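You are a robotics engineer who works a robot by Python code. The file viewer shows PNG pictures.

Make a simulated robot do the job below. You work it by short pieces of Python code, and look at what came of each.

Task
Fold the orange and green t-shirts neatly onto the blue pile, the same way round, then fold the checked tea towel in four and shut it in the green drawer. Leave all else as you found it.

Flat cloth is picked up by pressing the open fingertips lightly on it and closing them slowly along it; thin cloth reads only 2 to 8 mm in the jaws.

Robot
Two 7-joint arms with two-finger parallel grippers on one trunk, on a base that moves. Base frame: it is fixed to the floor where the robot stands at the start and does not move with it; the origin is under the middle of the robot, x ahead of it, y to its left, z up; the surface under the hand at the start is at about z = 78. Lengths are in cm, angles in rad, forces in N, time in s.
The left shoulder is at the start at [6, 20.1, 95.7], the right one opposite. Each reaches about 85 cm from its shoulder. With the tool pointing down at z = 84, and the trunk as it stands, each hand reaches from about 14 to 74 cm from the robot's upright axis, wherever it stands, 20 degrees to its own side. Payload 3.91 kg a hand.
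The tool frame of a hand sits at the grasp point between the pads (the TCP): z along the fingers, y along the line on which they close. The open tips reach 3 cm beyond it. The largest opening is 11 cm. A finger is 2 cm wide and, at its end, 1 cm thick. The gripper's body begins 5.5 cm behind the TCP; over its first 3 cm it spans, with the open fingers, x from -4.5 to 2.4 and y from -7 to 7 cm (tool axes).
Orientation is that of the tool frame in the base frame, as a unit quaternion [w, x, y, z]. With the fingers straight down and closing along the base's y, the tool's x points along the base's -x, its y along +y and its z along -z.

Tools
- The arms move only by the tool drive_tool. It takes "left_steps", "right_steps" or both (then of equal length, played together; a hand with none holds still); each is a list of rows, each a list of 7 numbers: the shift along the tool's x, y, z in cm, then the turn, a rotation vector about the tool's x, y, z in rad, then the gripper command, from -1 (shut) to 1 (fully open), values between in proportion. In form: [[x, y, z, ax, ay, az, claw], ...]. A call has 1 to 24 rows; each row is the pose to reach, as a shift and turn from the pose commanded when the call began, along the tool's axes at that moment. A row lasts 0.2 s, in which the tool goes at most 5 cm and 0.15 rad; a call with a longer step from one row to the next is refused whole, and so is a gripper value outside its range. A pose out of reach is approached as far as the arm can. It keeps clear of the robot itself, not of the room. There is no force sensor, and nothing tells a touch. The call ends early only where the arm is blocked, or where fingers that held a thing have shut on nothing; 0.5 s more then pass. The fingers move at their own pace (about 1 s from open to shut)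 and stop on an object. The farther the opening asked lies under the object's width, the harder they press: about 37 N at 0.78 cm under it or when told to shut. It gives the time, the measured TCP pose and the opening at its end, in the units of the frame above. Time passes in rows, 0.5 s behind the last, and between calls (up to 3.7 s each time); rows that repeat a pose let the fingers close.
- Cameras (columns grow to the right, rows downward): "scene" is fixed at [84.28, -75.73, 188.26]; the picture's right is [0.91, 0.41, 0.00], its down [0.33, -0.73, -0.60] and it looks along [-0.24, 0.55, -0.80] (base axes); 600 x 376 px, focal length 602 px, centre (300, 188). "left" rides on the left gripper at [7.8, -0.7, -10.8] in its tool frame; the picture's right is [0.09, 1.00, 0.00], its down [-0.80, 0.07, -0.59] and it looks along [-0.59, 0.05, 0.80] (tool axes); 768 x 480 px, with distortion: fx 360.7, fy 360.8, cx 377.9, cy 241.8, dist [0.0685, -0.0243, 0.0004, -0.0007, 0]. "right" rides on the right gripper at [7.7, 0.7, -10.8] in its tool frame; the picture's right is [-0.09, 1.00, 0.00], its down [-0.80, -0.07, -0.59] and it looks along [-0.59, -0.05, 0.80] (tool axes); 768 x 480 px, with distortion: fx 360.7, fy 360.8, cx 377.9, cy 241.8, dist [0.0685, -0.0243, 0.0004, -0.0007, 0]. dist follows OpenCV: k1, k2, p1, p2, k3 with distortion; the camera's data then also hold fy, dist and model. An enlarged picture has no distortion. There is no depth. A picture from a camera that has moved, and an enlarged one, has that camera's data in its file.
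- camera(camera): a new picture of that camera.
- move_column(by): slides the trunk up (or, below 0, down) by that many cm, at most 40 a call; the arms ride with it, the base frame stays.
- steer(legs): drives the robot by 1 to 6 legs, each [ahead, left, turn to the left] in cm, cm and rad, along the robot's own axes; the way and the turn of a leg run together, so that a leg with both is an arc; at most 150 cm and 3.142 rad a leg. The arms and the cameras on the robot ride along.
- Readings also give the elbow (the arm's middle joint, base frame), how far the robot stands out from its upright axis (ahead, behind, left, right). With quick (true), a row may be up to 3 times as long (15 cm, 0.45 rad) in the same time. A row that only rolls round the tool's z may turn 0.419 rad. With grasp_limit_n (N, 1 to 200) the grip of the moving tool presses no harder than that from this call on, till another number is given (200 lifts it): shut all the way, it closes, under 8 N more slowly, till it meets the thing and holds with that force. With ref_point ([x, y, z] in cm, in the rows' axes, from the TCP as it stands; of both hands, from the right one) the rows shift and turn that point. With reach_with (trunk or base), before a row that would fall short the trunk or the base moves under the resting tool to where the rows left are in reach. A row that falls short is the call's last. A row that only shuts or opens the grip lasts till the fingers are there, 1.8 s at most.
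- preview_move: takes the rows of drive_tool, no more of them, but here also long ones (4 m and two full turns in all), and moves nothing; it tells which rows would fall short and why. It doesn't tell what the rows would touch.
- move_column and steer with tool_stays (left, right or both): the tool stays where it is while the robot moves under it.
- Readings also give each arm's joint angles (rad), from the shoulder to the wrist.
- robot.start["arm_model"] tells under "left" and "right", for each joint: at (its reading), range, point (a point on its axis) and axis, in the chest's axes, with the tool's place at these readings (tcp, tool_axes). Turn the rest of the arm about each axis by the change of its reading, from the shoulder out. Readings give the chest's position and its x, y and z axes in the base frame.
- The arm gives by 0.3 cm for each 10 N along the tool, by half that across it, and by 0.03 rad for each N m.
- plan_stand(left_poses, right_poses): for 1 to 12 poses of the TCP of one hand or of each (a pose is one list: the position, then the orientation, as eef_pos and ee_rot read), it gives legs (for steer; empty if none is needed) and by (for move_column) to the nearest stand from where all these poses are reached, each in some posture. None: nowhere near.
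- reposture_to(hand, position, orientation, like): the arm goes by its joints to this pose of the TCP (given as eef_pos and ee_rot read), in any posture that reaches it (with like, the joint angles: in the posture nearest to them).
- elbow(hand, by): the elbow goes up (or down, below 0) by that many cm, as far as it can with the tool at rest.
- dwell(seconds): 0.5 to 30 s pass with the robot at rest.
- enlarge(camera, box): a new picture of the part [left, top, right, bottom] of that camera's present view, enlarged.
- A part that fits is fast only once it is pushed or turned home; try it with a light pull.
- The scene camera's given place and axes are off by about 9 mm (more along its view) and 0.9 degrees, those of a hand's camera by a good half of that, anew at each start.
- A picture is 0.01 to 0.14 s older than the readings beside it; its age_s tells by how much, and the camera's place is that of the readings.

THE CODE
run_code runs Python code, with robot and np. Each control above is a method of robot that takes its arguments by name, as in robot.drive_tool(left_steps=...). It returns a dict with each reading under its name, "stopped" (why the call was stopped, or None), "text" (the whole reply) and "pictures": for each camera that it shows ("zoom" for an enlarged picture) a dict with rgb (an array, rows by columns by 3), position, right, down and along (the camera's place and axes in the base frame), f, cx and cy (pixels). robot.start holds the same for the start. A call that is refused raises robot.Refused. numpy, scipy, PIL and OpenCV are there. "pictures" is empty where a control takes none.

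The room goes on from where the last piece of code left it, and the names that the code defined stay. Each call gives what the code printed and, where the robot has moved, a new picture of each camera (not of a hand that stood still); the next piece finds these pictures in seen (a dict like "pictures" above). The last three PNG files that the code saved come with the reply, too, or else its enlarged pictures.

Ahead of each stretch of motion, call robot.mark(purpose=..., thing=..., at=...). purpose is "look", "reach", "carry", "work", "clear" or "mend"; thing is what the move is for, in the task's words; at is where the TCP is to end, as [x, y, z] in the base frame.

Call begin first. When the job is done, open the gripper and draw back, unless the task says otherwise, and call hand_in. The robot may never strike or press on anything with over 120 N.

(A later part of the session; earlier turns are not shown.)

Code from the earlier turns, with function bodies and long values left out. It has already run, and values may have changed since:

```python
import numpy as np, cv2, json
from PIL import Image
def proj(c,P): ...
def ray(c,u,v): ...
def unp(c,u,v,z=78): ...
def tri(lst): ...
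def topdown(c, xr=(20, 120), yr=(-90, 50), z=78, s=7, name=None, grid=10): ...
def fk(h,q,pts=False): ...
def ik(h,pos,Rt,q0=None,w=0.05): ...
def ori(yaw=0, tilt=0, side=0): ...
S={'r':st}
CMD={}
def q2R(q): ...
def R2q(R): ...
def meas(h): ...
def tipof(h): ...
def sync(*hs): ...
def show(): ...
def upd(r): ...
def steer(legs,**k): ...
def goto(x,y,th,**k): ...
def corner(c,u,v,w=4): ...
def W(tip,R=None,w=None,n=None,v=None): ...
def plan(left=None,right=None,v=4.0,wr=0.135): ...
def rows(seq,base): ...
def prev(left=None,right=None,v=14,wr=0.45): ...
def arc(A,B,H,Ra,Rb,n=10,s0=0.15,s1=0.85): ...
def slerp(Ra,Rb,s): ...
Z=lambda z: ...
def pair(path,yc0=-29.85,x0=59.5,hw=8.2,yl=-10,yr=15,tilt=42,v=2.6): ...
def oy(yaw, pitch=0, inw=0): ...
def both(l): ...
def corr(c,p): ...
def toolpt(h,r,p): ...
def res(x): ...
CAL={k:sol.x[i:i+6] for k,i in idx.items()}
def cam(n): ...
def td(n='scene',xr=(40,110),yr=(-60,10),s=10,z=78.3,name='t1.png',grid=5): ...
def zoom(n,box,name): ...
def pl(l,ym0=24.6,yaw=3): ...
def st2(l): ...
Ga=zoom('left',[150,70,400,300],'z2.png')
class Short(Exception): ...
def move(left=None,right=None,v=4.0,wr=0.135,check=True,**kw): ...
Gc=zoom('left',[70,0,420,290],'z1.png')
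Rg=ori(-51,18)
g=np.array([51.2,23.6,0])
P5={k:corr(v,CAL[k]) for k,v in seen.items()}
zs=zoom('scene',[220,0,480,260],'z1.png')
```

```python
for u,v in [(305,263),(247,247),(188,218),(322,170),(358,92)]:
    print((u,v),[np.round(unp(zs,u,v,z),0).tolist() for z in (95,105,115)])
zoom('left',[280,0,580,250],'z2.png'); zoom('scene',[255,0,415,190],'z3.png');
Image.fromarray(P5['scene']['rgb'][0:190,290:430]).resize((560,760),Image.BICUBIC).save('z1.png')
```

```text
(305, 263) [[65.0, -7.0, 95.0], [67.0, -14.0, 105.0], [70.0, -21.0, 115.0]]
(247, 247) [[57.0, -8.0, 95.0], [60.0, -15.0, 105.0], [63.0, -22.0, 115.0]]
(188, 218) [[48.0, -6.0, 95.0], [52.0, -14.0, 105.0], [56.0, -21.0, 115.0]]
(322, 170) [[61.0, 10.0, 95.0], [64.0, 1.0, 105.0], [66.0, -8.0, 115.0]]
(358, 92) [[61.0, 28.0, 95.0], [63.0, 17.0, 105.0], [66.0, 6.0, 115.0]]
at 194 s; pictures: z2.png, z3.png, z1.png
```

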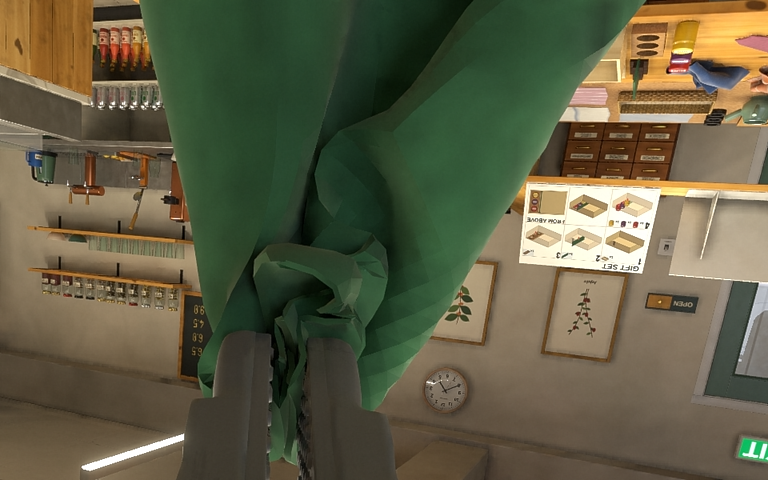

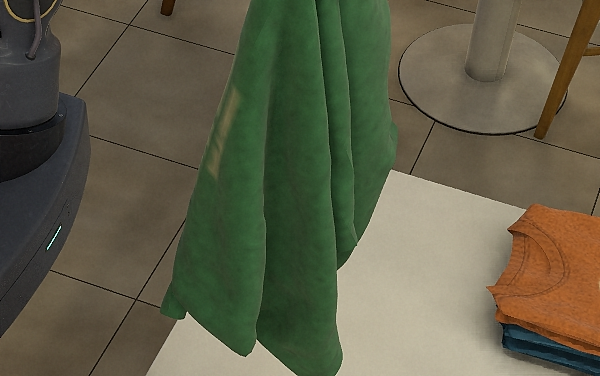

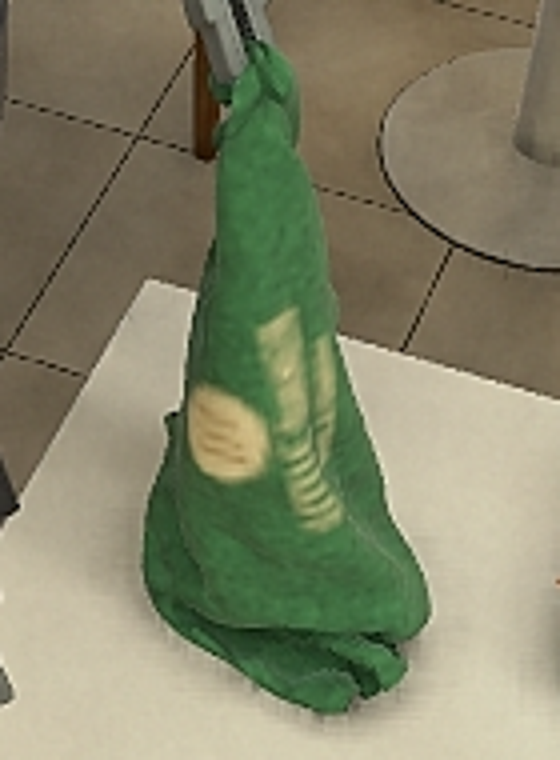

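```python
def chest(dz=0):
    r=S['r']; return np.array(r['chest position'])+[0,0,dz],np.array(r['chest axes']).T
def ikw(h,tip,R,q0=None,dz=0,w=0.3,ch=None):
    c,A=ch or chest(dz); q,e=ik(h,A.T@(np.array(tip)-3*R[:,2]-c),A.T@R,q0,w=w)
    p,Rt,P=fk(h,q,True); return np.round(q,2),round(e,2),np.round(c+A@P[3],0)
qc=S['r']['right_joint angles']
for dz in (0,-12):
  for yaw,p in ((55,65),(75,60),(90,55),(40,65)):
    R=ori(yaw,p); print(dz,yaw,p,ikw('right',[66,-14,93 if dz else 105],R,dz=dz),ikw('right',[66,-14,93 if dz else 105],R,qc,dz=dz))
```

```text
0 55 65 (array([ 0.78,  0.81,  0.93,  2.08, -1.07, -0.09, -0.18]), np.float64(0.01), array([ 39., -54., 130.])) (array([ 0.66,  0.72,  0.77,  2.08,  1.8 ,  0.21, -2.98]), np.float64(0.04), array([ 39., -51., 134.]))
0 75 60 (array([ 0.88,  1.07,  1.23,  1.81, -0.57,  0.57, -0.97]), np.float64(0.01), array([ 40., -57., 122.])) (array([ 0.46,  0.69,  0.51,  1.81,  0.69,  0.6 , -1.98]), np.float64(0.02), array([ 40., -48., 136.]))
0 90 55 (array([ 0.72,  1.03,  1.11,  1.59, -0.35,  0.88, -1.28]), np.float64(0.01), array([ 43., -54., 124.])) (array([ 0.34,  0.74,  0.43,  1.59,  0.42,  0.89, -1.84]), np.float64(0.01), array([ 43., -46., 135.]))
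0 40 65 (array([ 0.08,  0.55,  0.17,  2.22, -0.57, -0.56, -0.18]), np.float64(0.02), array([ 39., -41., 141.])) (array([-0.37,  0.57, -0.35,  2.22,  2.4 ,  0.72, -2.98]), np.float64(0.05), array([ 38., -33., 143.]))
-12 55 65 (array([ 0.78,  0.81,  0.93,  2.08, -1.07, -0.09, -0.18]), np.float64(0.01), array([ 39., -54., 118.])) (array([ 0.66,  0.72,  0.77,  2.08,  1.8 ,  0.21, -2.98]), np.float64(0.04), array([ 39., -51., 122.]))
-12 75 60 (array([ 0.88,  1.07,  1.23,  1.81, -0.57,  0.57, -0.97]), np.float64(0.01), array([ 40., -57., 110.])) (array([ 0.46,  0.69,  0.51,  1.81,  0.69,  0.6 , -1.98]), np.float64(0.02), array([ 40., -48., 124.]))
-12 90 55 (array([ 0.72,  1.03,  1.11,  1.59, -0.35,  0.88, -1.28]), np.float64(0.01), array([ 43., -54., 112.])) (array([ 0.34,  0.74,  0.43,  1.59,  0.42,  0.89, -1.84]), np.float64(0.01), array([ 43., -46., 123.]))
-12 40 65 (array([ 0.08,  0.55,  0.17,  2.22, -0.57, -0.56, -0.18]), np.float64(0.02), array([ 39., -41., 129.])) (array([-0.37,  0.57, -0.35,  2.22,  2.4 ,  0.72, -2.98]), np.float64(0.05), array([ 38., -33., 131.]))
at 194 s; pictures: none, as the robot has not moved
```

```python
robot.mark(purpose='reach',thing='green t-shirt',at=[63,-30,98])
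move(left=[W([60.6,-13.2,139],v=2)],right=[W([62.5,-28,97],ori(80,70),7,v=3)]); show(); zs=zoom('scene',[240,40,440,260],'z1.png'); zr=zoom('right',[180,60,600,320],'z2.png')
```

```text
left 5 rows; err [ 0.03 -0.01 -0.01] [-0.003 -0.001  0.001] w 0.63
right 5 rows; err [ 0.04  0.01 -0.05] [-0.    -0.002  0.004] w 7.02
left tip [ 60.64 -13.22 139.  ] z [ 0.85 -0.4  -0.34] w 0.63 q [-2.115, 0.586, -1.751, 1.775, 0.658, 0.412, -0.442] elb [10.4, 4.7, 146.3]
right tip [ 62.53 -27.99  96.95] z [ 0.16  0.93 -0.34] w 7.02 q [0.892, 0.887, 0.506, 1.674, 0.548, 0.995, -2.309] elb [37.8, -56.1, 127.4]
base [14.7, -9.45, 0.02] chest [14.58, -10.1, 114.33] out [52.0, 29.0, 30.0, 54.0] t 195.4 stopped None
at 196 s; pictures: scene, right, left, z1.png, z2.png
```

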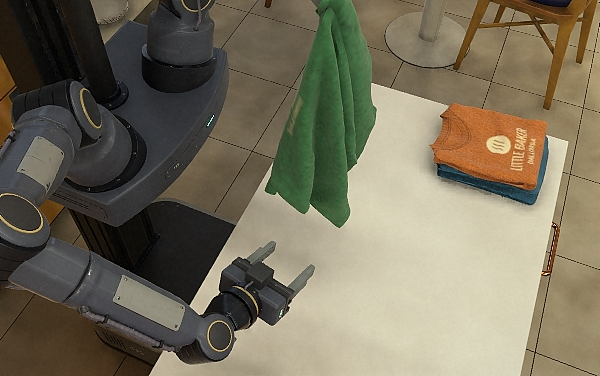

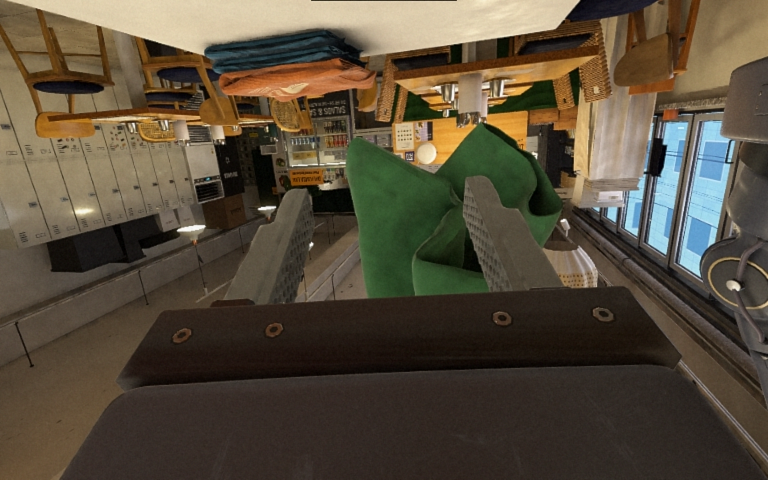

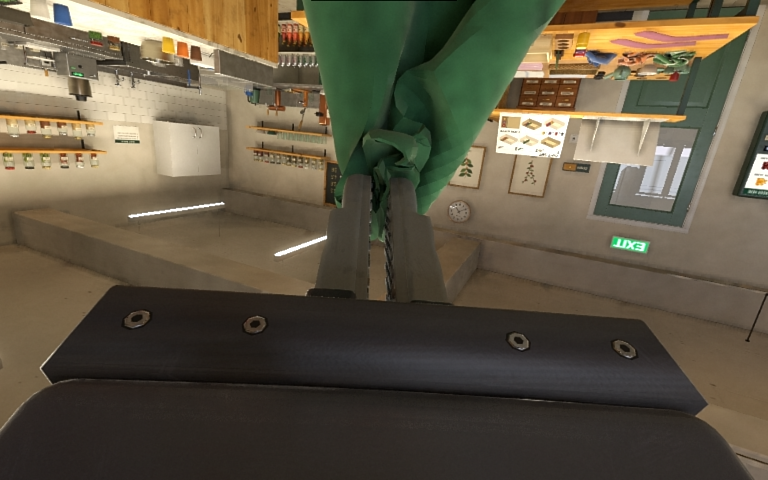

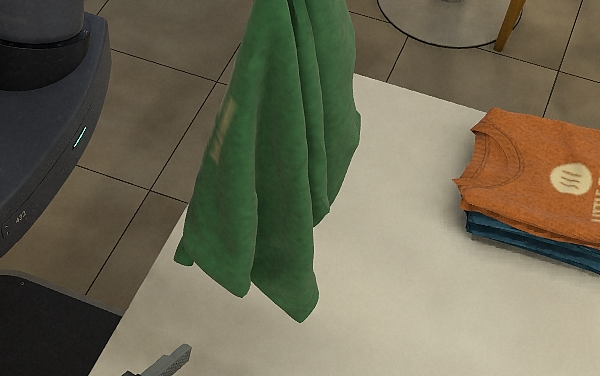

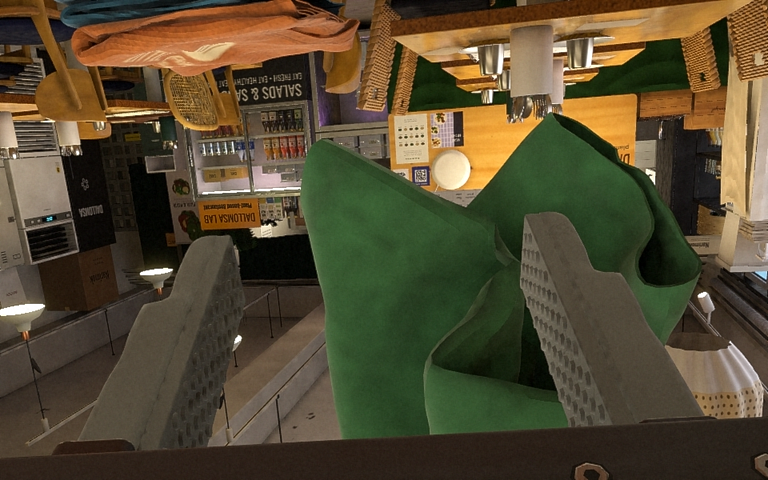

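```python
for nm,a,b in [('corner',(302,322),(322,139)),('cuff',(243,297),(552,114)),('side',(319,290),(303,200)),('mid',(252,282),(470,208))]: print(nm,*tri([(zs,*a),(zr,*b)]))
```

```text
corner [ 66.8700177  -16.73643945  93.84348191] [np.float64(0.3126274814355667), np.float64(0.31262748143557273)]
cuff [ 58.68828248 -16.27622906  93.41648963] [np.float64(1.227451322541939), np.float64(1.2274513225419488)]
side [ 68.08022671 -14.22074626  96.65625   ] [np.float64(0.3013306956772439), np.float64(0.3013306956772078)]
mid [ 60.82624218 -16.41883361  97.04271055] [np.float64(0.13298028748093715), np.float64(0.1329802874809308)]
at 196 s; pictures: none, as the robot has not moved
```

```python
Rr=ori(80,70); f=Rr[:,2]; P=np.array([66.7,-16.3,95.9])
robot.mark(purpose='reach',thing='green t-shirt',at=list(P))
move(right=[W(P-5*f,Rr,6.5,v=3),W(P+2.2*f,v=2),W(None,w=0,n=6),W(None,n=3)]); show(); zs=zoom('scene',[240,40,440,260],'z1.png');
```

```text
right 16 rows; err [0.03 0.01 0.01] [-0.002  0.004  0.003] w 0.27
left tip [ 60.64 -13.17 138.98] z [ 0.85 -0.4  -0.35] w 0.63 q [-2.114, 0.586, -1.749, 1.775, 0.658, 0.414, -0.44] elb [10.4, 4.7, 146.3]
right tip [ 67.08 -14.25  95.15] z [ 0.16  0.93 -0.34] w 0.27 q [0.628, 1.07, 0.562, 1.648, 0.639, 0.686, -2.271] elb [45.3, -51.4, 123.6]
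base [14.7, -9.45, 0.02] chest [14.58, -10.06, 114.36] out [57.0, 29.0, 30.0, 50.0] t 205.1 stopped None
at 205 s; pictures: scene, right, z1.png
```

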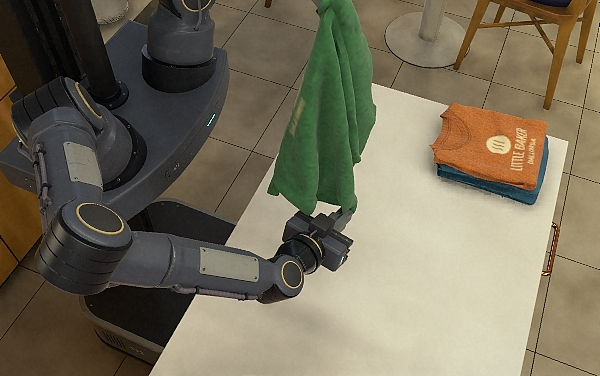

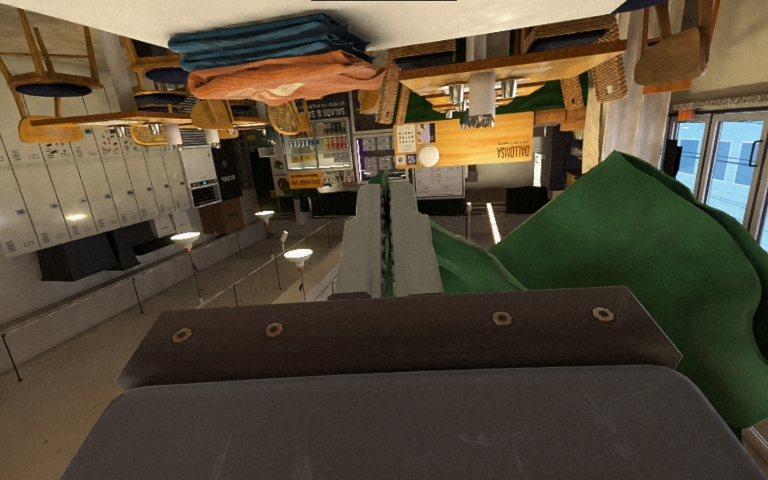

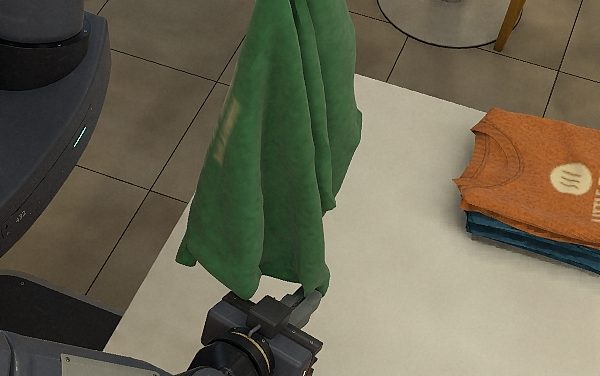

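```python
robot.mark(purpose='work',thing='green t-shirt',at=[60,-30,125])
move(left=[W([61,-2,133],ori(-28,65),v=3),W([61,8,121],ori(-30,55),v=3)],right=[W([65,-26,103],ori(65,62),v=3),W([62,-32,121],ori(45,50),v=3)]); show(); zs=zoom('scene',[200,0,460,280],'z1.png');
```

```text
left 12 rows; err [ 0.06  0.08 -0.03] [-0.006  0.002 -0.002] w 0.63
right 12 rows; err [ 0.07  0.06 -0.03] [-0.003  0.    -0.003] w 0.27
left tip [ 61.05   8.07 120.97] z [ 0.71 -0.41 -0.57] w 0.63 q [-1.854, 0.326, -2.077, 2.1, 1.082, 0.67, -1.536] elb [16.9, 11.4, 148.0]
right tip [ 62.07 -31.96 120.97] z [ 0.54  0.54 -0.64] w 0.27 q [0.803, -0.045, 0.545, 1.871, 0.593, 0.862, -1.417] elb [20.0, -40.6, 146.5]
base [14.7, -9.45, 0.02] chest [14.52, -10.0, 114.35] out [48.0, 29.0, 33.0, 42.0] t 208.8 stopped None
at 209 s; pictures: scene, right, left, z1.png
```

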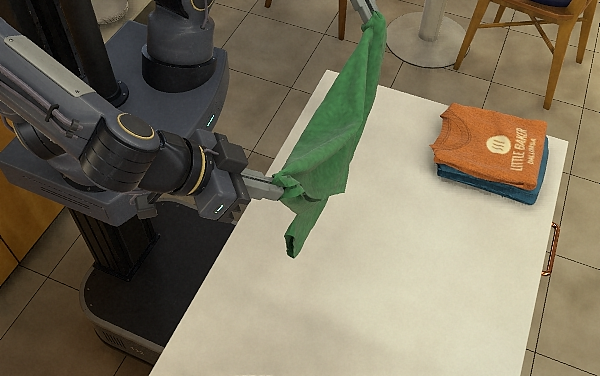

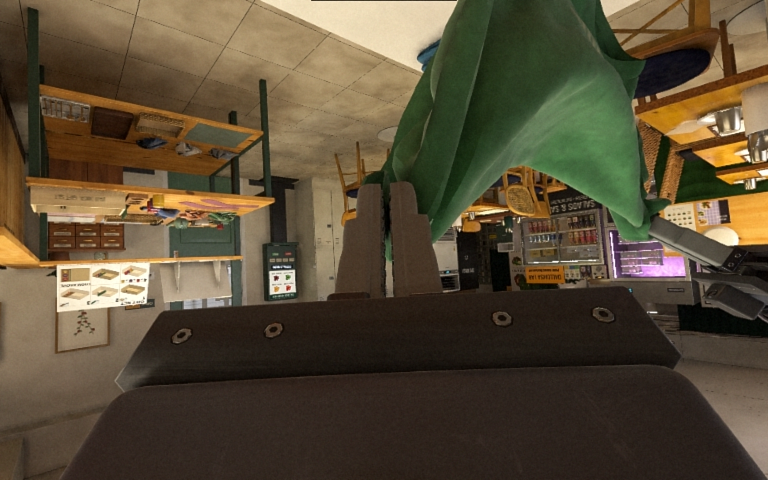

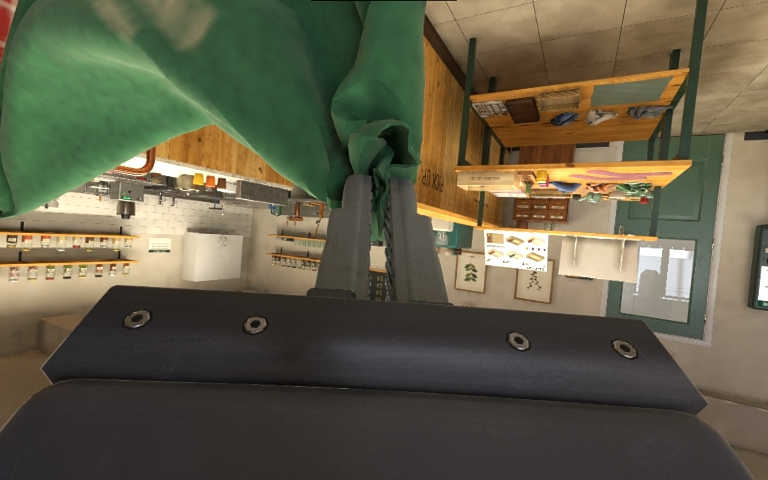

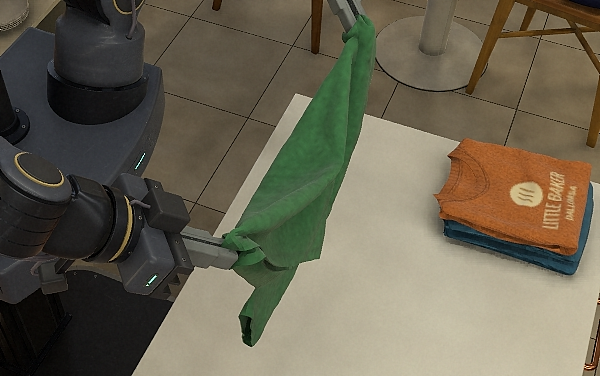

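```python
za=zoom('scene',[265,130,385,265],'z1.png'); zb=zoom('right',[360,0,700,260],'z2.png'); zc=zoom('left',[0,0,450,260],'z3.png')
for u,v in [(345,193),(291,257),(325,204)]: print([np.round(unp(cam('scene'),u,v,z),0).tolist() for z in (85,95,100,105,110)])
```

```text
[[63.0, -3.0, 85.0], [65.0, -10.0, 95.0], [66.0, -13.0, 100.0], [67.0, -17.0, 105.0], [68.0, -20.0, 110.0]]
[[59.0, -22.0, 85.0], [62.0, -27.0, 95.0], [63.0, -29.0, 100.0], [64.0, -32.0, 105.0], [65.0, -35.0, 110.0]]
[[60.0, -7.0, 85.0], [63.0, -14.0, 95.0], [64.0, -17.0, 100.0], [65.0, -20.0, 105.0], [66.0, -24.0, 110.0]]
at 209 s; pictures: z1.png, z2.png, z3.png
```

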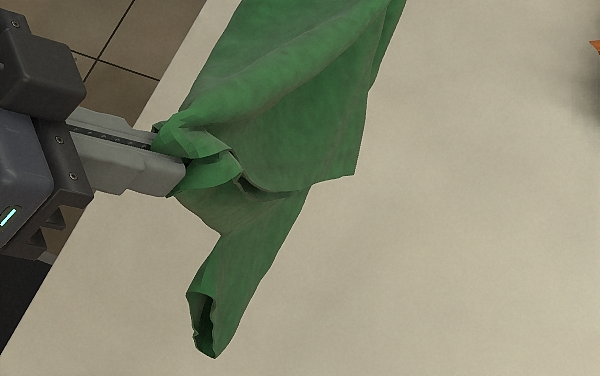

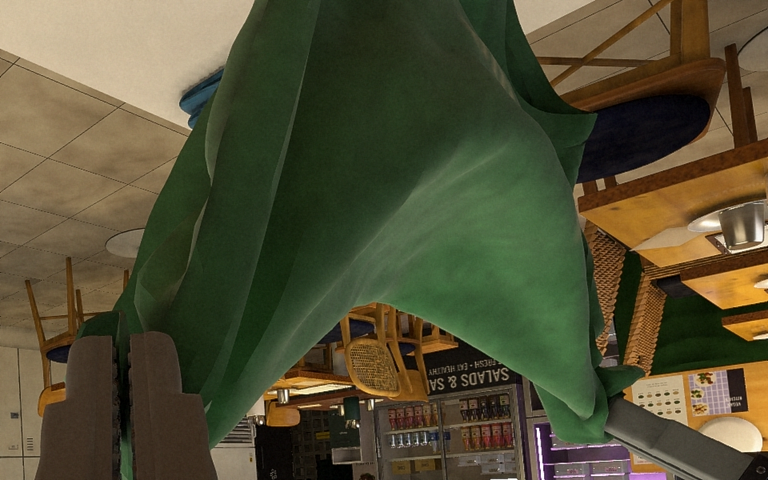

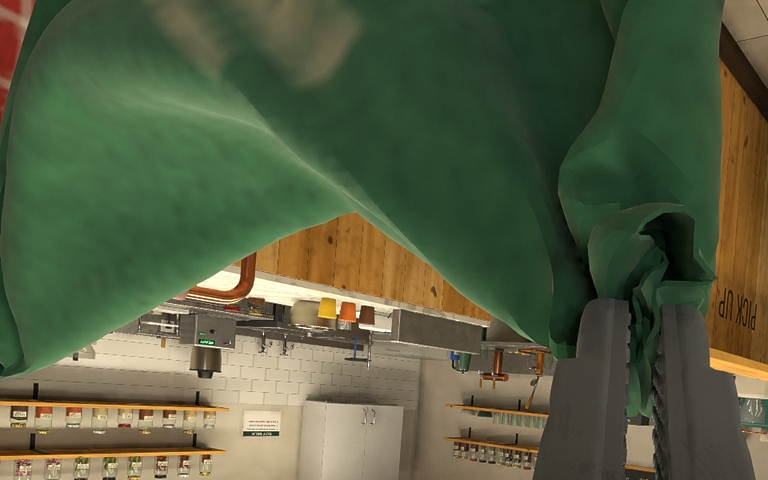

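```python
robot.mark(purpose='work',thing='green t-shirt',at=[66,-10,145])
move(left=[W([63,9,110],ori(-40,52),v=3),W([64,2,101],ori(-55,55),v=2.5),W(None,w=6.5,n=4),W([59,10,106],ori(-55,68),v=3)],right=[W([64,-22,134],ori(50,55),v=3),W([66,-12,143],ori(55,58),v=2.5),None,W([66,-12,143])]); show(); zs=zoom('scene',[230,0,450,260],'z1.png');
```

```text
left 20 rows; err [ 0.02  0.01 -0.06] [-0.004 -0.    -0.   ] w 6.54
right 20 rows; err [-0.08  0.08  0.01] [ 0.001  0.002 -0.004] w 0.27
left tip [ 59.01  10.01 105.95] z [ 0.53 -0.76 -0.37] w 6.54 q [-1.644, -0.845, -1.847, 2.126, 0.169, 0.422, -1.705] elb [21.2, 41.7, 126.9]
right tip [ 65.92 -11.92 143.01] z [ 0.49  0.69 -0.53] w 0.27 q [0.229, 0.237, 0.852, 1.236, -0.049, 1.005, -0.492] elb [28.8, -42.8, 144.7]
base [14.69, -9.45, 0.02] chest [14.56, -9.9, 114.42] out [53.0, 29.0, 59.0, 41.0] t 215.4 stopped None
at 215 s; pictures: scene, right, left, z1.png
```

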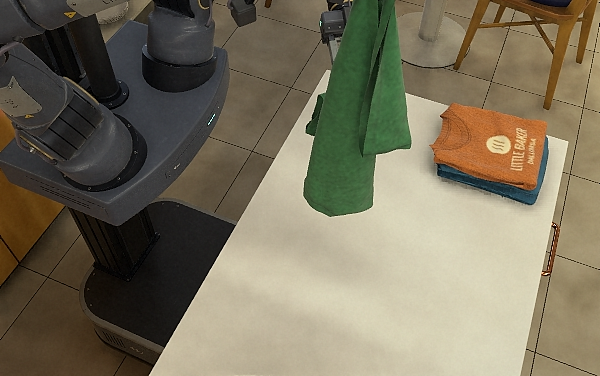

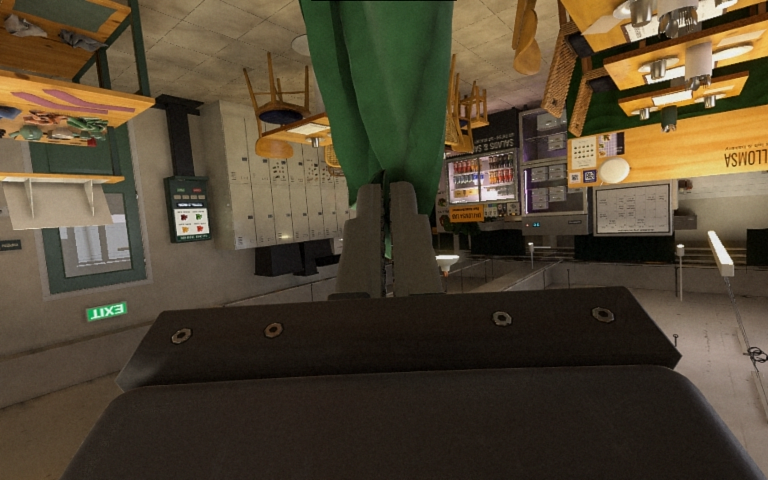

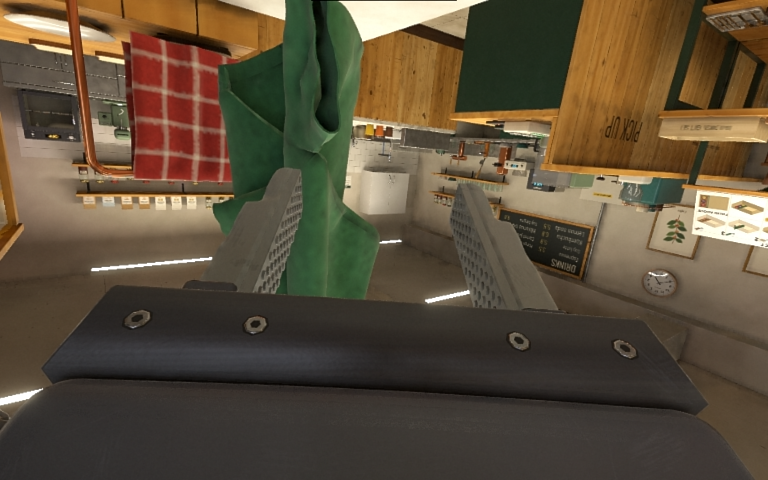

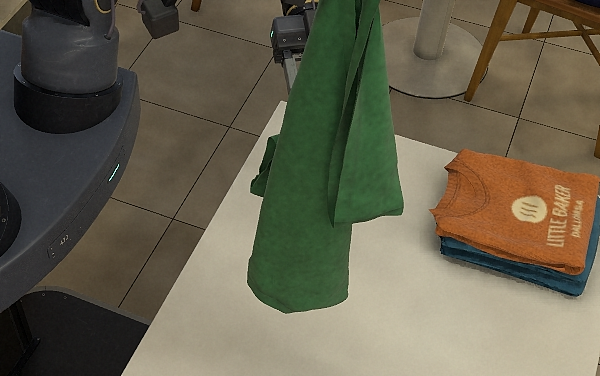

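```python
cl=cam('left'); za=zoom('scene',[335,60,435,170],'z1.png')
print(tri([(zs,402,213),(cl,379,238)]))
H=tipof('right')
d=ray(zs,333,226)
for t in range(88,112,3):
    P=zs['position']+t*d; print(np.round(P,1),round(np.linalg.norm(P-H),1))
print('collar',tri([(zs,252,190),(cl,219,66)]),tri([(zs,270,137),(cl,213,205)]))
zoom('left',[190,0,410,300],'z2.png');
```

```text
(array([ 75.14238965, -10.34455316, 114.18015646]), [np.float64(0.14588099873446977), np.float64(0.14588099873447433)])
[ 70.1 -20.4 120.2] 24.7
[ 69.6 -18.5 117.9] 26.2
[ 69.1 -16.6 115.6] 28.0
[ 68.6 -14.8 113.3] 30.0
[ 68.1 -12.9 111. ] 32.1
[ 67.7 -11.  108.7] 34.4
[ 67.2  -9.2 106.4] 36.8
[ 66.7  -7.3 104.1] 39.2
collar (array([ 54.86749297,  -2.87597483, 100.23569211]), [np.float64(1.0872501929118066), np.float64(1.087250192911815)]) (array([ 54.75815968,  -0.19831441, 108.01226014]), [np.float64(0.07738135622063436), np.float64(0.0773813562206309)])
at 216 s; pictures: z1.png, z2.png
```

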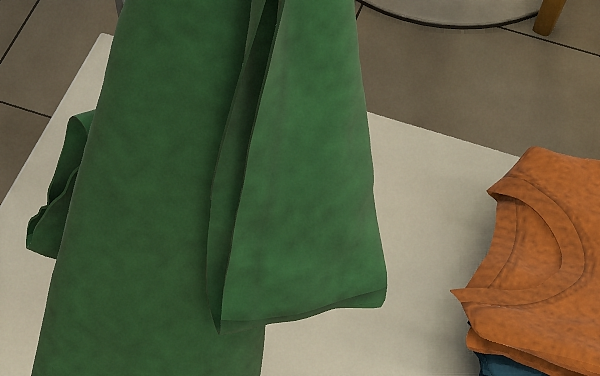

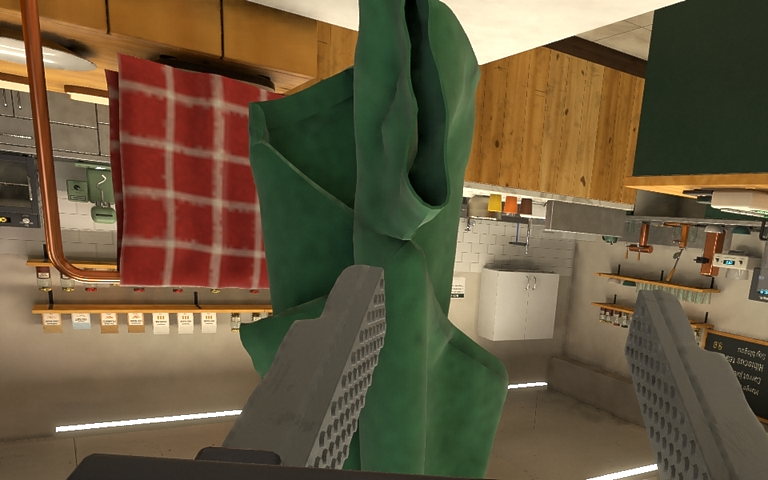

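```python
robot.mark(purpose='work',thing='green t-shirt',at=[66,-10,142])
move(right=[W([68,-12,141],ori(-45,62),n=20)],left=[W([56,2,116],ori(-58,72),5)])
upd(robot.dwell(seconds=1.0)); show(); zs=zoom('scene',[260,0,440,260],'z1.png'); zl=zoom('left',[200,0,560,300],'z2.png')
```

```text
left 20 rows; err [0.   0.08 0.01] [-0.001  0.003  0.004] w 4.92
right 20 rows; err [ 0.04  0.07 -0.03] [-0.006  0.     0.002] w 0.27
left tip [ 56.01   2.08 116.02] z [ 0.51 -0.81 -0.31] w 4.92 q [-1.609, -0.675, -1.499, 2.265, 0.325, 0.339, -1.515] elb [20.2, 39.2, 131.9]
right tip [ 68.03 -11.94 140.99] z [ 0.63 -0.63 -0.47] w 0.27 q [-0.789, 0.756, 0.298, 0.843, -1.539, 1.892, 1.403] elb [37.0, -22.6, 143.2]
base [14.7, -9.45, 0.02] chest [14.57, -9.82, 114.41] out [55.0, 29.0, 57.0, 30.0] t 222.3 stopped None
at 223 s; pictures: scene, right, left, z1.png, z2.png
```

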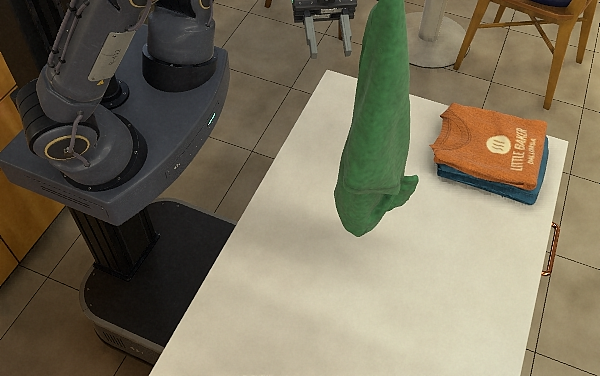

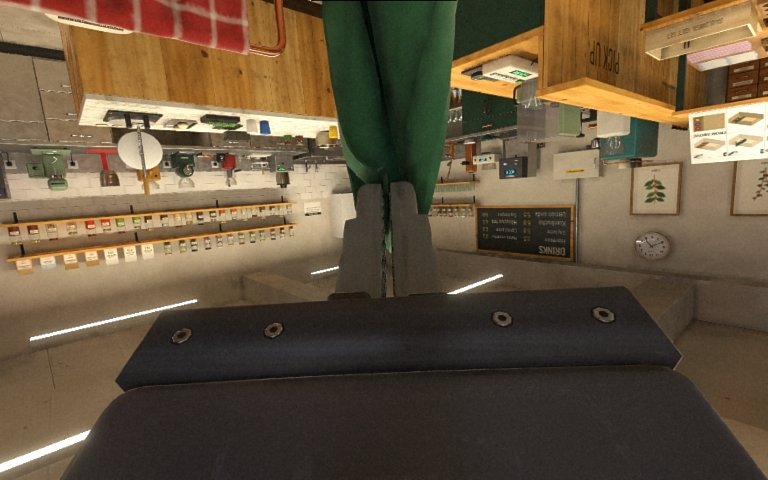

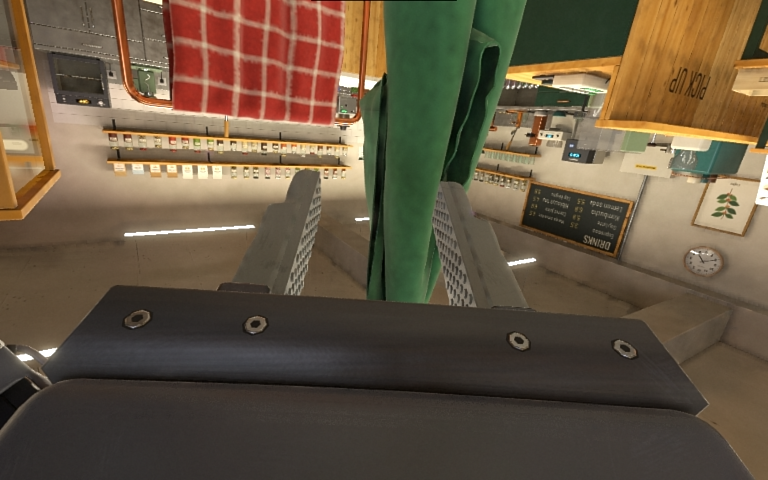

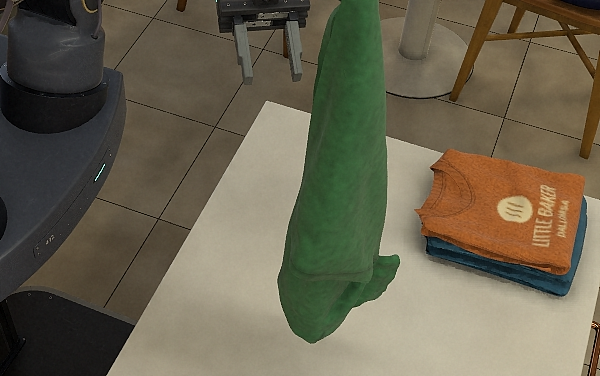

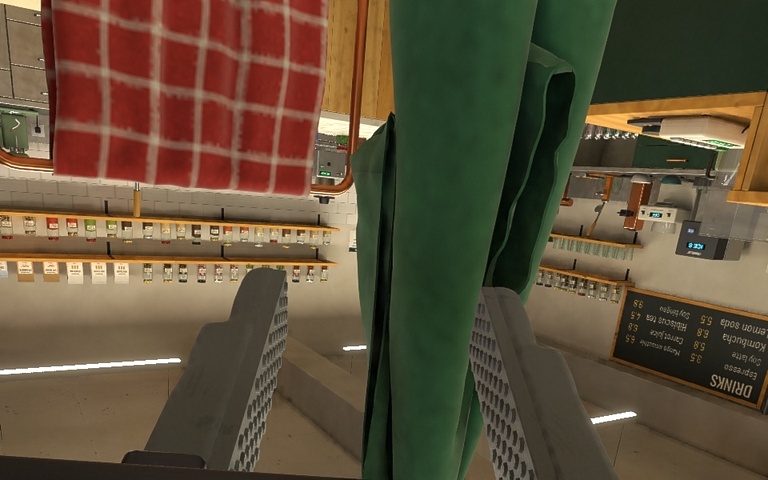

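```python
za=zoom('scene',[310,110,430,230],'z1.png'); zb=zoom('left',[330,30,450,150],'z2.png')
d=ray(zl,391,114)
for t in (20,24,28,32,36):
    P=zl['position']+t*d; print(np.round(P,1),np.round(proj(za,P)),round(np.linalg.norm(P-tipof('right')),1))
d=ray(zl,352,152)
for t in (28,32,36,40):
    P=zl['position']+t*d; print(np.round(P,1),np.round(proj(za,P)),round(np.linalg.norm(P-tipof('right')),1))
print(zl['position'])
```

```text
[ 58.2  -1.6 110.8] [187. -49.] 33.4
[ 60.4  -4.9 110.3] [201.   7.] 32.4
[ 62.7  -8.1 109.9] [215.  64.] 31.8
[ 64.9 -11.4 109.4] [229. 124.] 31.7
[ 67.2 -14.7 109. ] [244. 186.] 32.1
[ 61.4  -9.1 111.5] [189.  48.] 30.3
[ 63.5 -12.5 111.3] [199. 107.] 30.0
[ 65.6 -15.9 111.1] [210. 167.] 30.2
[ 67.6 -19.4 110.9] [222. 231.] 31.0
[ 47.01241399  14.85670024 112.96135605]
at 223 s; pictures: z1.png, z2.png
```

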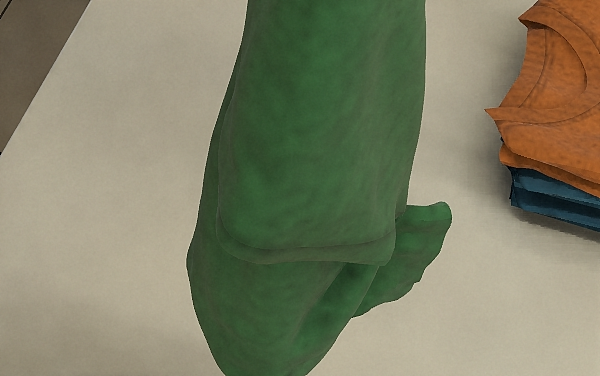

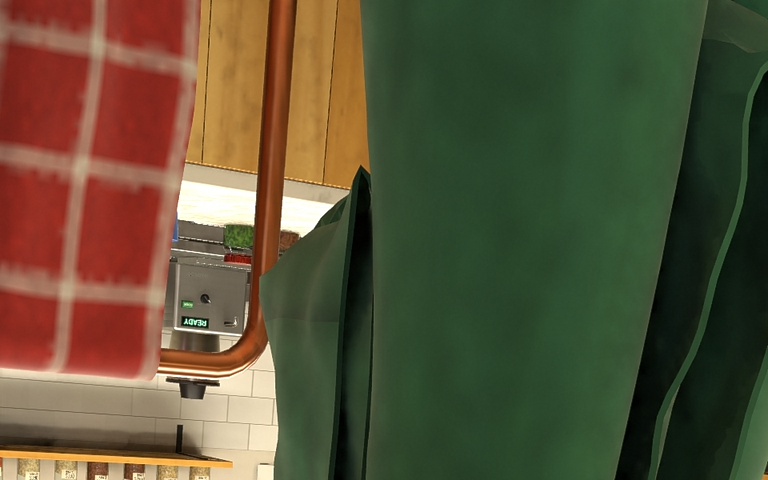

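```python
zl0=zl
robot.mark(purpose='reach',thing='green t-shirt',at=[56,-7,112])
move(left=[W([57.5,-8.5,111.5],ori(-38,72),4,v=2.5)]); show(); zl=zoom('left',[300,20,600,260],'z2.png')
```

```text
Traceback (most recent call last):
  File "code70", line 3, in <module>
    move(left=[W([57.5,-8.5,111.5],ori(-38,72),4,v=2.5)]); show(); zl=zoom('left',[300,20,600,260],'z2.png')
    ~~~~^^^^^^^^^^^^^^^^^^^^^^^^^^^^^^^^^^^^^^^^^^^^^^^^^
  File "code55", line 9, in move
    if 'every row is in reach' not in t: raise Short(f'chunk at {i}/{N}: '+t)
                                         ^^^^^^^^^^^^^^^^^^^^^^^^^^^^^^^^^^^^
Short: chunk at 0/5: left hand would fall short: row 5 (row 5: joint 1 at its end (1 is at the shoulder); short by 1.1 cm and 0.035 rad; another posture of the arm reaches the last pose; with reach_with the robot looks for a place from which the rows are in reach)
at 223 s; pictures: scene
```

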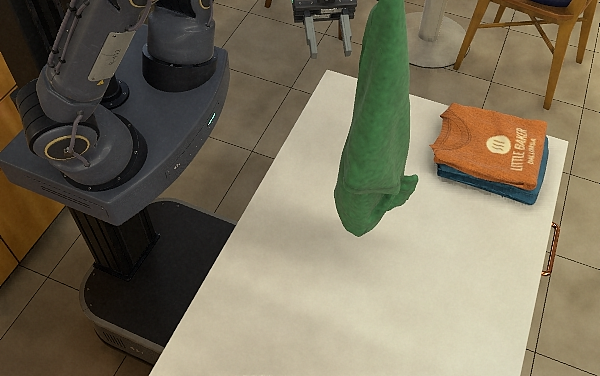

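```python
for yaw,p,t in [(-45,72,[58.5,-8,111.5]),(-45,65,[58.5,-8,111.5]),(-42,70,[59,-9,111.5])]:
    R=ori(yaw,p); prev(left=[W(t,R,4),W(np.array([65.8,-13.5,110.8]))],v=3,wr=0.135); print(ikw('left',t,R,S['r']['left_joint angles']))
```

```text
left hand would fall short: row 5, 6, 7, 8 (row 5: joint 1 at its end (1 is at the shoulder); short by 0.6 cm and 0.0 rad; another posture of the arm reaches the last pose; with reach_with the robot looks for a place from which the rows are in reach)
(array([-2.23, -1.03, -1.71,  2.41,  0.59, -0.61, -1.79]), np.float64(0.05), array([ 37.,  38., 123.]))
left hand would fall short: row 5, 6, 7, 8 (row 5: joint 1 at its end (1 is at the shoulder); short by 2.2 cm and 0.0 rad; another posture of the arm reaches the last pose; with reach_with the robot looks for a place from which the rows are in reach)
(array([-2.23, -1.05, -1.58,  2.37,  0.98, -0.69, -2.1 ]), np.float64(0.62), array([ 37.,  38., 122.]))
left hand would fall short: row 5, 6, 7, 8 (row 5: joint 1 at its end (1 is at the shoulder); short by 0.9 cm and 0.017 rad; another posture of the arm reaches the last pose; with reach_with the robot looks for a place from which the rows are in reach)
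(array([-2.23, -1.24, -1.58,  2.41,  0.77, -0.82, -2.06]), np.float64(1.55), array([ 39.,  38., 116.]))
at 223 s; pictures: scene
```

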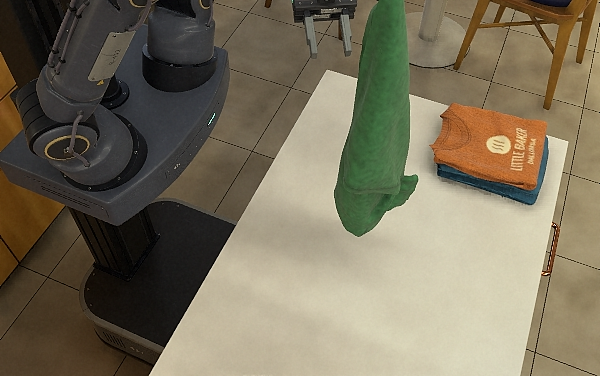

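```python
R=ori(-42,70); t=[58.3,-8.3,111.5]
qc=np.array(S['r']['left_joint angles'])
sols=[]
for q0 in ([-0.5,0.5,-0.3,2.2,0,0,0],[-1.2,0.3,-1.0,2.3,0.3,-0.5,-1],[-1.5,0.1,-1.4,2.3,0.5,-0.5,-1.5],[0,0.5,0.5,2.3,0,-0.6,-0.5],[-1,0.3,-0.5,2.3,1.0,-0.6,-1.5]):
    q,e,el=ikw('left',t,R,q0,w=0.05); c,A=chest()
    dev=[]
    for s in np.linspace(0,1,9):
        p,Rt=fk('left',qc+(q-qc)*s); dev.append(np.round(c+A@(p+3*Rt[:,2]),0).tolist())
    print(q,e,el,dev[2],dev[4],dev[6]); sols.append(q)
```

```text
[-0.4   0.32 -0.15  2.43 -0.55 -0.66 -0.01] 0.0 [ 30.  18. 146.] [59.0, 6.0, 119.0] [61.0, 5.0, 120.0] [61.0, -0.0, 117.0]
[-0.75  0.37 -0.54  2.43 -0.65 -0.74  0.16] 0.0 [ 29.  14. 147.] [59.0, 6.0, 118.0] [61.0, 5.0, 119.0] [62.0, -0.0, 117.0]
[-2.23 -1.22 -1.57  2.43  0.77 -0.83 -2.03] 0.87 [ 39.  38. 117.] [58.0, -0.0, 118.0] [60.0, -2.0, 118.0] [60.0, -5.0, 116.0]
[ 0.23  0.37  0.56  2.43 -0.3  -0.56 -0.38] 0.0 [ 32.  24. 143.] [58.0, 6.0, 121.0] [60.0, 4.0, 120.0] [60.0, -2.0, 114.0]
[-0.31  0.32 -0.05  2.43 -0.52 -0.64 -0.06] 0.0 [ 30.  19. 146.] [59.0, 6.0, 119.0] [61.0, 5.0, 120.0] [61.0, -1.0, 117.0]
at 223 s; pictures: none, as the robot has not moved
```

```python
def repo(h,tip,R,like=None):
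    k=dict(hand=h,position=[float(x) for x in np.array(tip)-3*R[:,2]],orientation=[float(x) for x in R2q(R)])
    if like is not None: k['like']=[float(x) for x in like]
    upd(robot.reposture_to(**k)); sync(h)
repo('left',t,R,sols[4]); show(); zl=zoom('left',[280,20,580,260],'z2.png'); za=zoom('scene',[290,70,450,230],'z1.png');
```

```text
left tip [ 58.31  -8.34 111.51] z [ 0.7  -0.63 -0.34] w 4.92 q [-0.307, 0.311, -0.049, 2.431, -0.532, -0.642, -0.049] elb [29.7, 18.6, 145.7]
right tip [ 68.01 -11.99 140.99] z [ 0.62 -0.63 -0.47] w 0.27 q [-0.789, 0.757, 0.297, 0.841, -1.539, 1.894, 1.403] elb [37.0, -22.6, 143.1]
base [14.7, -9.45, 0.02] chest [14.59, -9.89, 114.37] out [55.0, 29.0, 35.0, 30.0] t 225.6 stopped None
at 226 s; pictures: scene, left, z2.png, z1.png
```

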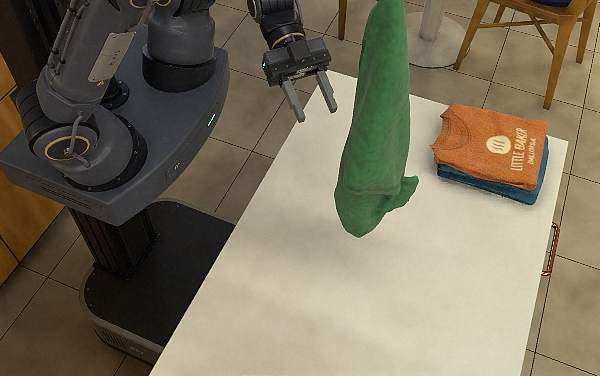

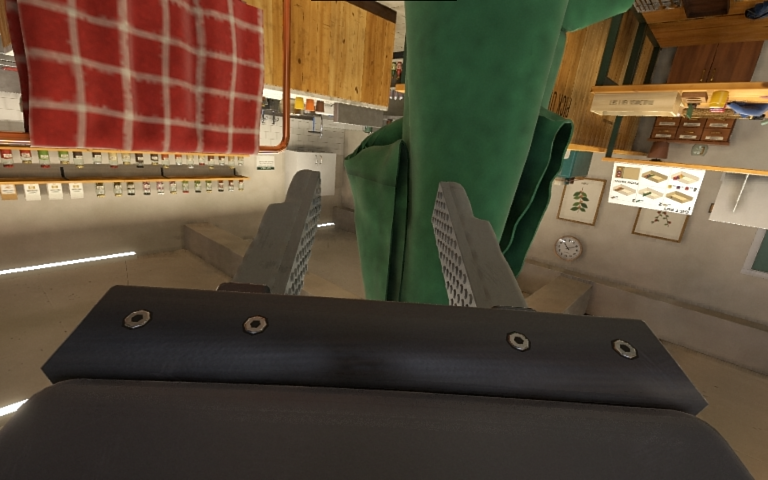

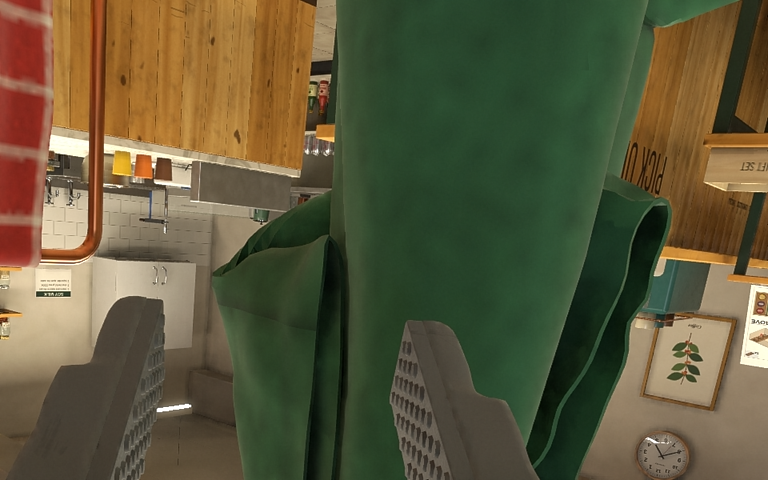

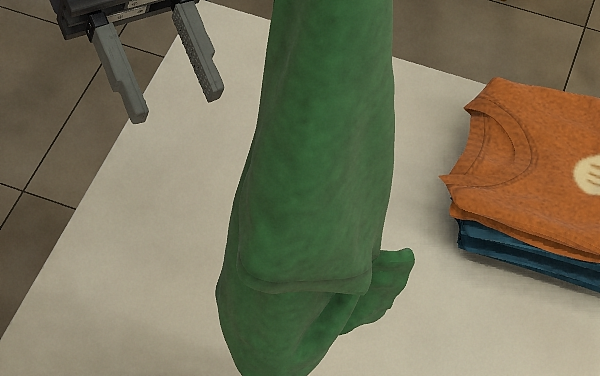

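```python
print('corner',tri([(zl0,391,114),(zl,329,235)])); print('bulge',tri([(zl0,352,152),(zl,212,275)]))
print('hem edge higher',tri([(zl0,378,300),(zl,306,470)]))
print(zl['position'], np.round(ray(zl,329,235),3))
Rl=CMD['left'][1]; print(np.round(Rl,2))
```

```text
corner (array([ 66.20058532, -13.28423464, 109.1481592 ]), [np.float64(0.02612806898863492), np.float64(0.026128068988666445)])
bulge (array([ 68.17937649, -20.43749093, 110.99297796]), [np.float64(0.1543824906196689), np.float64(0.15438249061967818)])
hem edge higher (array([ 67.91967581, -14.91095839, 118.76736966]), [np.float64(0.792877000557617), np.float64(0.7928770005576212)])
[ 46.17768292   1.6303735  108.9989    ] [ 0.802 -0.597  0.005]
[[-0.25  0.67  0.7 ]
 [ 0.23  0.74 -0.63]
 [-0.94 -0.   -0.34]]
at 226 s; pictures: none, as the robot has not moved
```

```python
Rl=ori(-46,76)
robot.mark(purpose='reach',thing='green t-shirt',at=[65,-14,111])
move(left=[W([62.5,-11.8,106.8],Rl,5,v=2),W([67.0,-16.2,106.8],v=1.3),W([67.0,-16.2,110.3],v=1.2)]); show(); zl=zoom('left',[240,40,560,300],'z2.png')
```

```text
left 12 rows; err [-0.01  0.06 -0.04] [0.002 0.004 0.008] w 4.92
left tip [ 67.01 -16.13 110.25] z [ 0.68 -0.69 -0.25] w 4.92 q [-0.33, 0.658, 0.009, 2.094, -0.511, -0.726, -0.065] elb [39.5, 13.6, 141.8]
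right tip [ 68.01 -12.02 140.99] z [ 0.62 -0.63 -0.47] w 0.27 q [-0.791, 0.756, 0.297, 0.841, -1.539, 1.894, 1.403] elb [37.0, -22.6, 143.1]
base [14.7, -9.45, 0.02] chest [14.62, -9.92, 114.37] out [55.0, 29.0, 30.0, 30.0] t 228.4 stopped None
at 228 s; pictures: scene, left, z2.png
```

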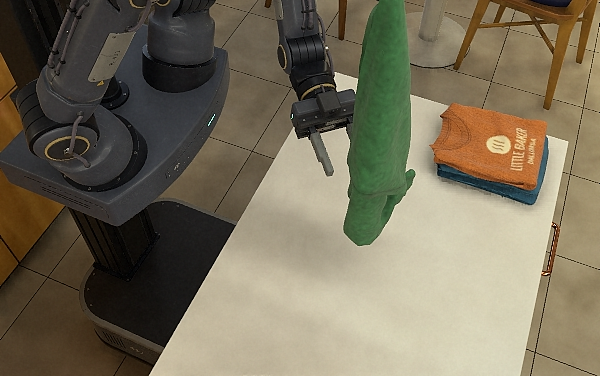

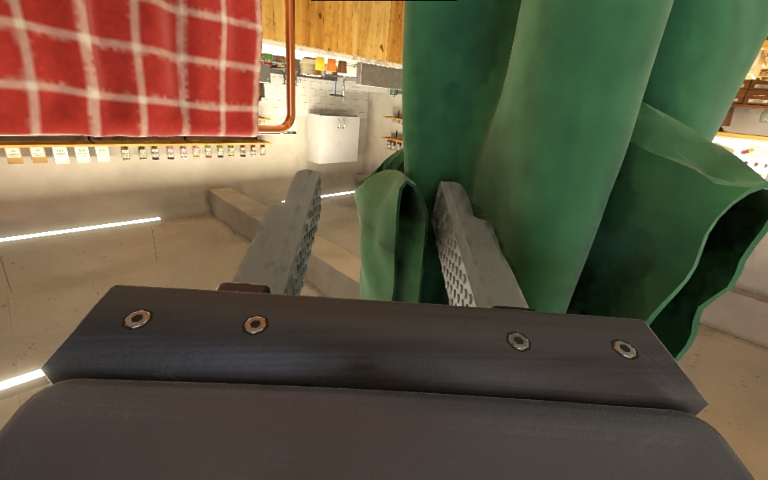

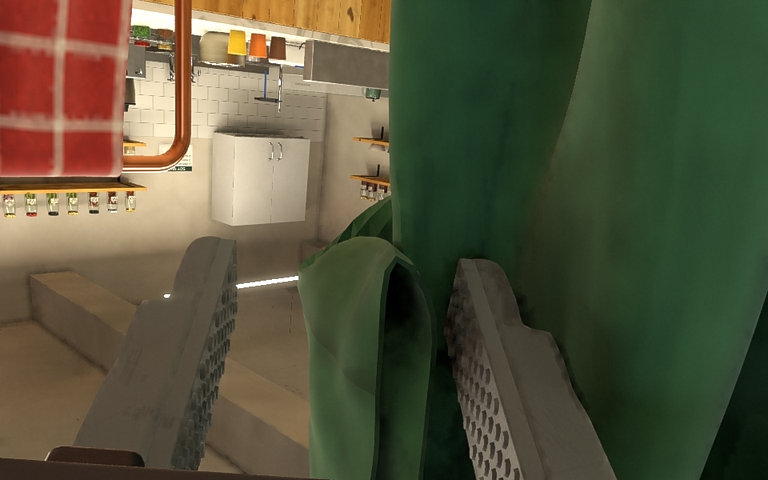

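```python
p,R=meas('left')
for u,v in [(397,256),(298,270)]:
  for z in (109.2,109.6,111):
    P=unp(zl,u,v,z); print((u,v),z,np.round(P,1),'tool',np.round(R.T@(P-p),1))
za=zoom('scene',[300,100,420,220],'z1.png'); print(np.round(proj(za,[unp(zl,397,256,109.2),unp(zl,397,256,109.6),unp(zl,298,270,111)])))
```

```text
(397, 256) 109.2 [ 66.8 -14.6 109.2] tool [1.3 1.  2. ]
(397, 256) 109.6 [ 68.3 -15.7 109.6] tool [0.5 1.2 3.7]
(397, 256) 111 [ 73.4 -19.8 111. ] tool [-2.5  2.   9.7]
(298, 270) 109.2 [ 64.  -14.6 109.2] tool [ 1.8 -1.1  0.2]
(298, 270) 109.6 [ 65.1 -15.8 109.6] tool [ 1.  -1.1  1.7]
(298, 270) 111 [ 69.  -19.9 111. ] tool [-1.7 -1.2  6.8]
[[271. 211.]
 [289. 231.]
 [274. 279.]]
at 230 s; pictures: z1.png
```

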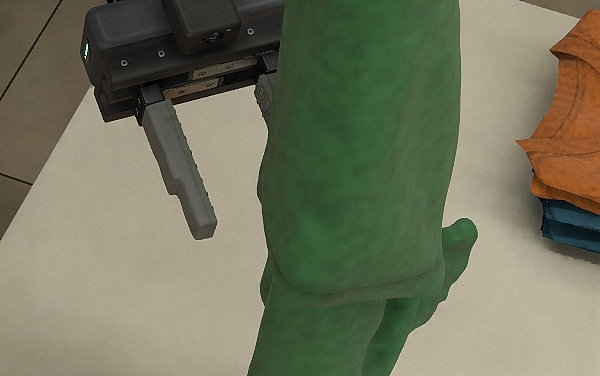

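```python
t=np.array([67.0,-16.2,110.3])+1.8*np.array([0.62,-0.78,0])+[0,0,0.2]
move(left=[W(t,v=0.9),W(t+0.6*Rl[:,1],w=0,n=6),W(None,n=3),W([61,-11,112],v=1.8)]); show(); zl=zoom('left',[240,40,560,300],'z2.png'); za=zoom('scene',[270,60,430,220],'z1.png');
```

```text
left 18 rows; err [-0.03  0.02  0.01] [-0.     0.002  0.007] w 0.27
left tip [ 60.99 -10.97 112.01] z [ 0.68 -0.69 -0.24] w 0.27 q [-0.246, 0.445, 0.009, 2.335, -0.602, -0.766, -0.045] elb [33.9, 17.7, 144.3]
right tip [ 68.02 -11.99 140.98] z [ 0.62 -0.63 -0.47] w 0.27 q [-0.789, 0.757, 0.297, 0.84, -1.539, 1.894, 1.403] elb [37.0, -22.6, 143.1]
base [14.7, -9.45, 0.02] chest [14.6, -9.89, 114.37] out [55.0, 29.0, 34.0, 30.0] t 233.7 stopped None
at 234 s; pictures: scene, left, z2.png, z1.png
```

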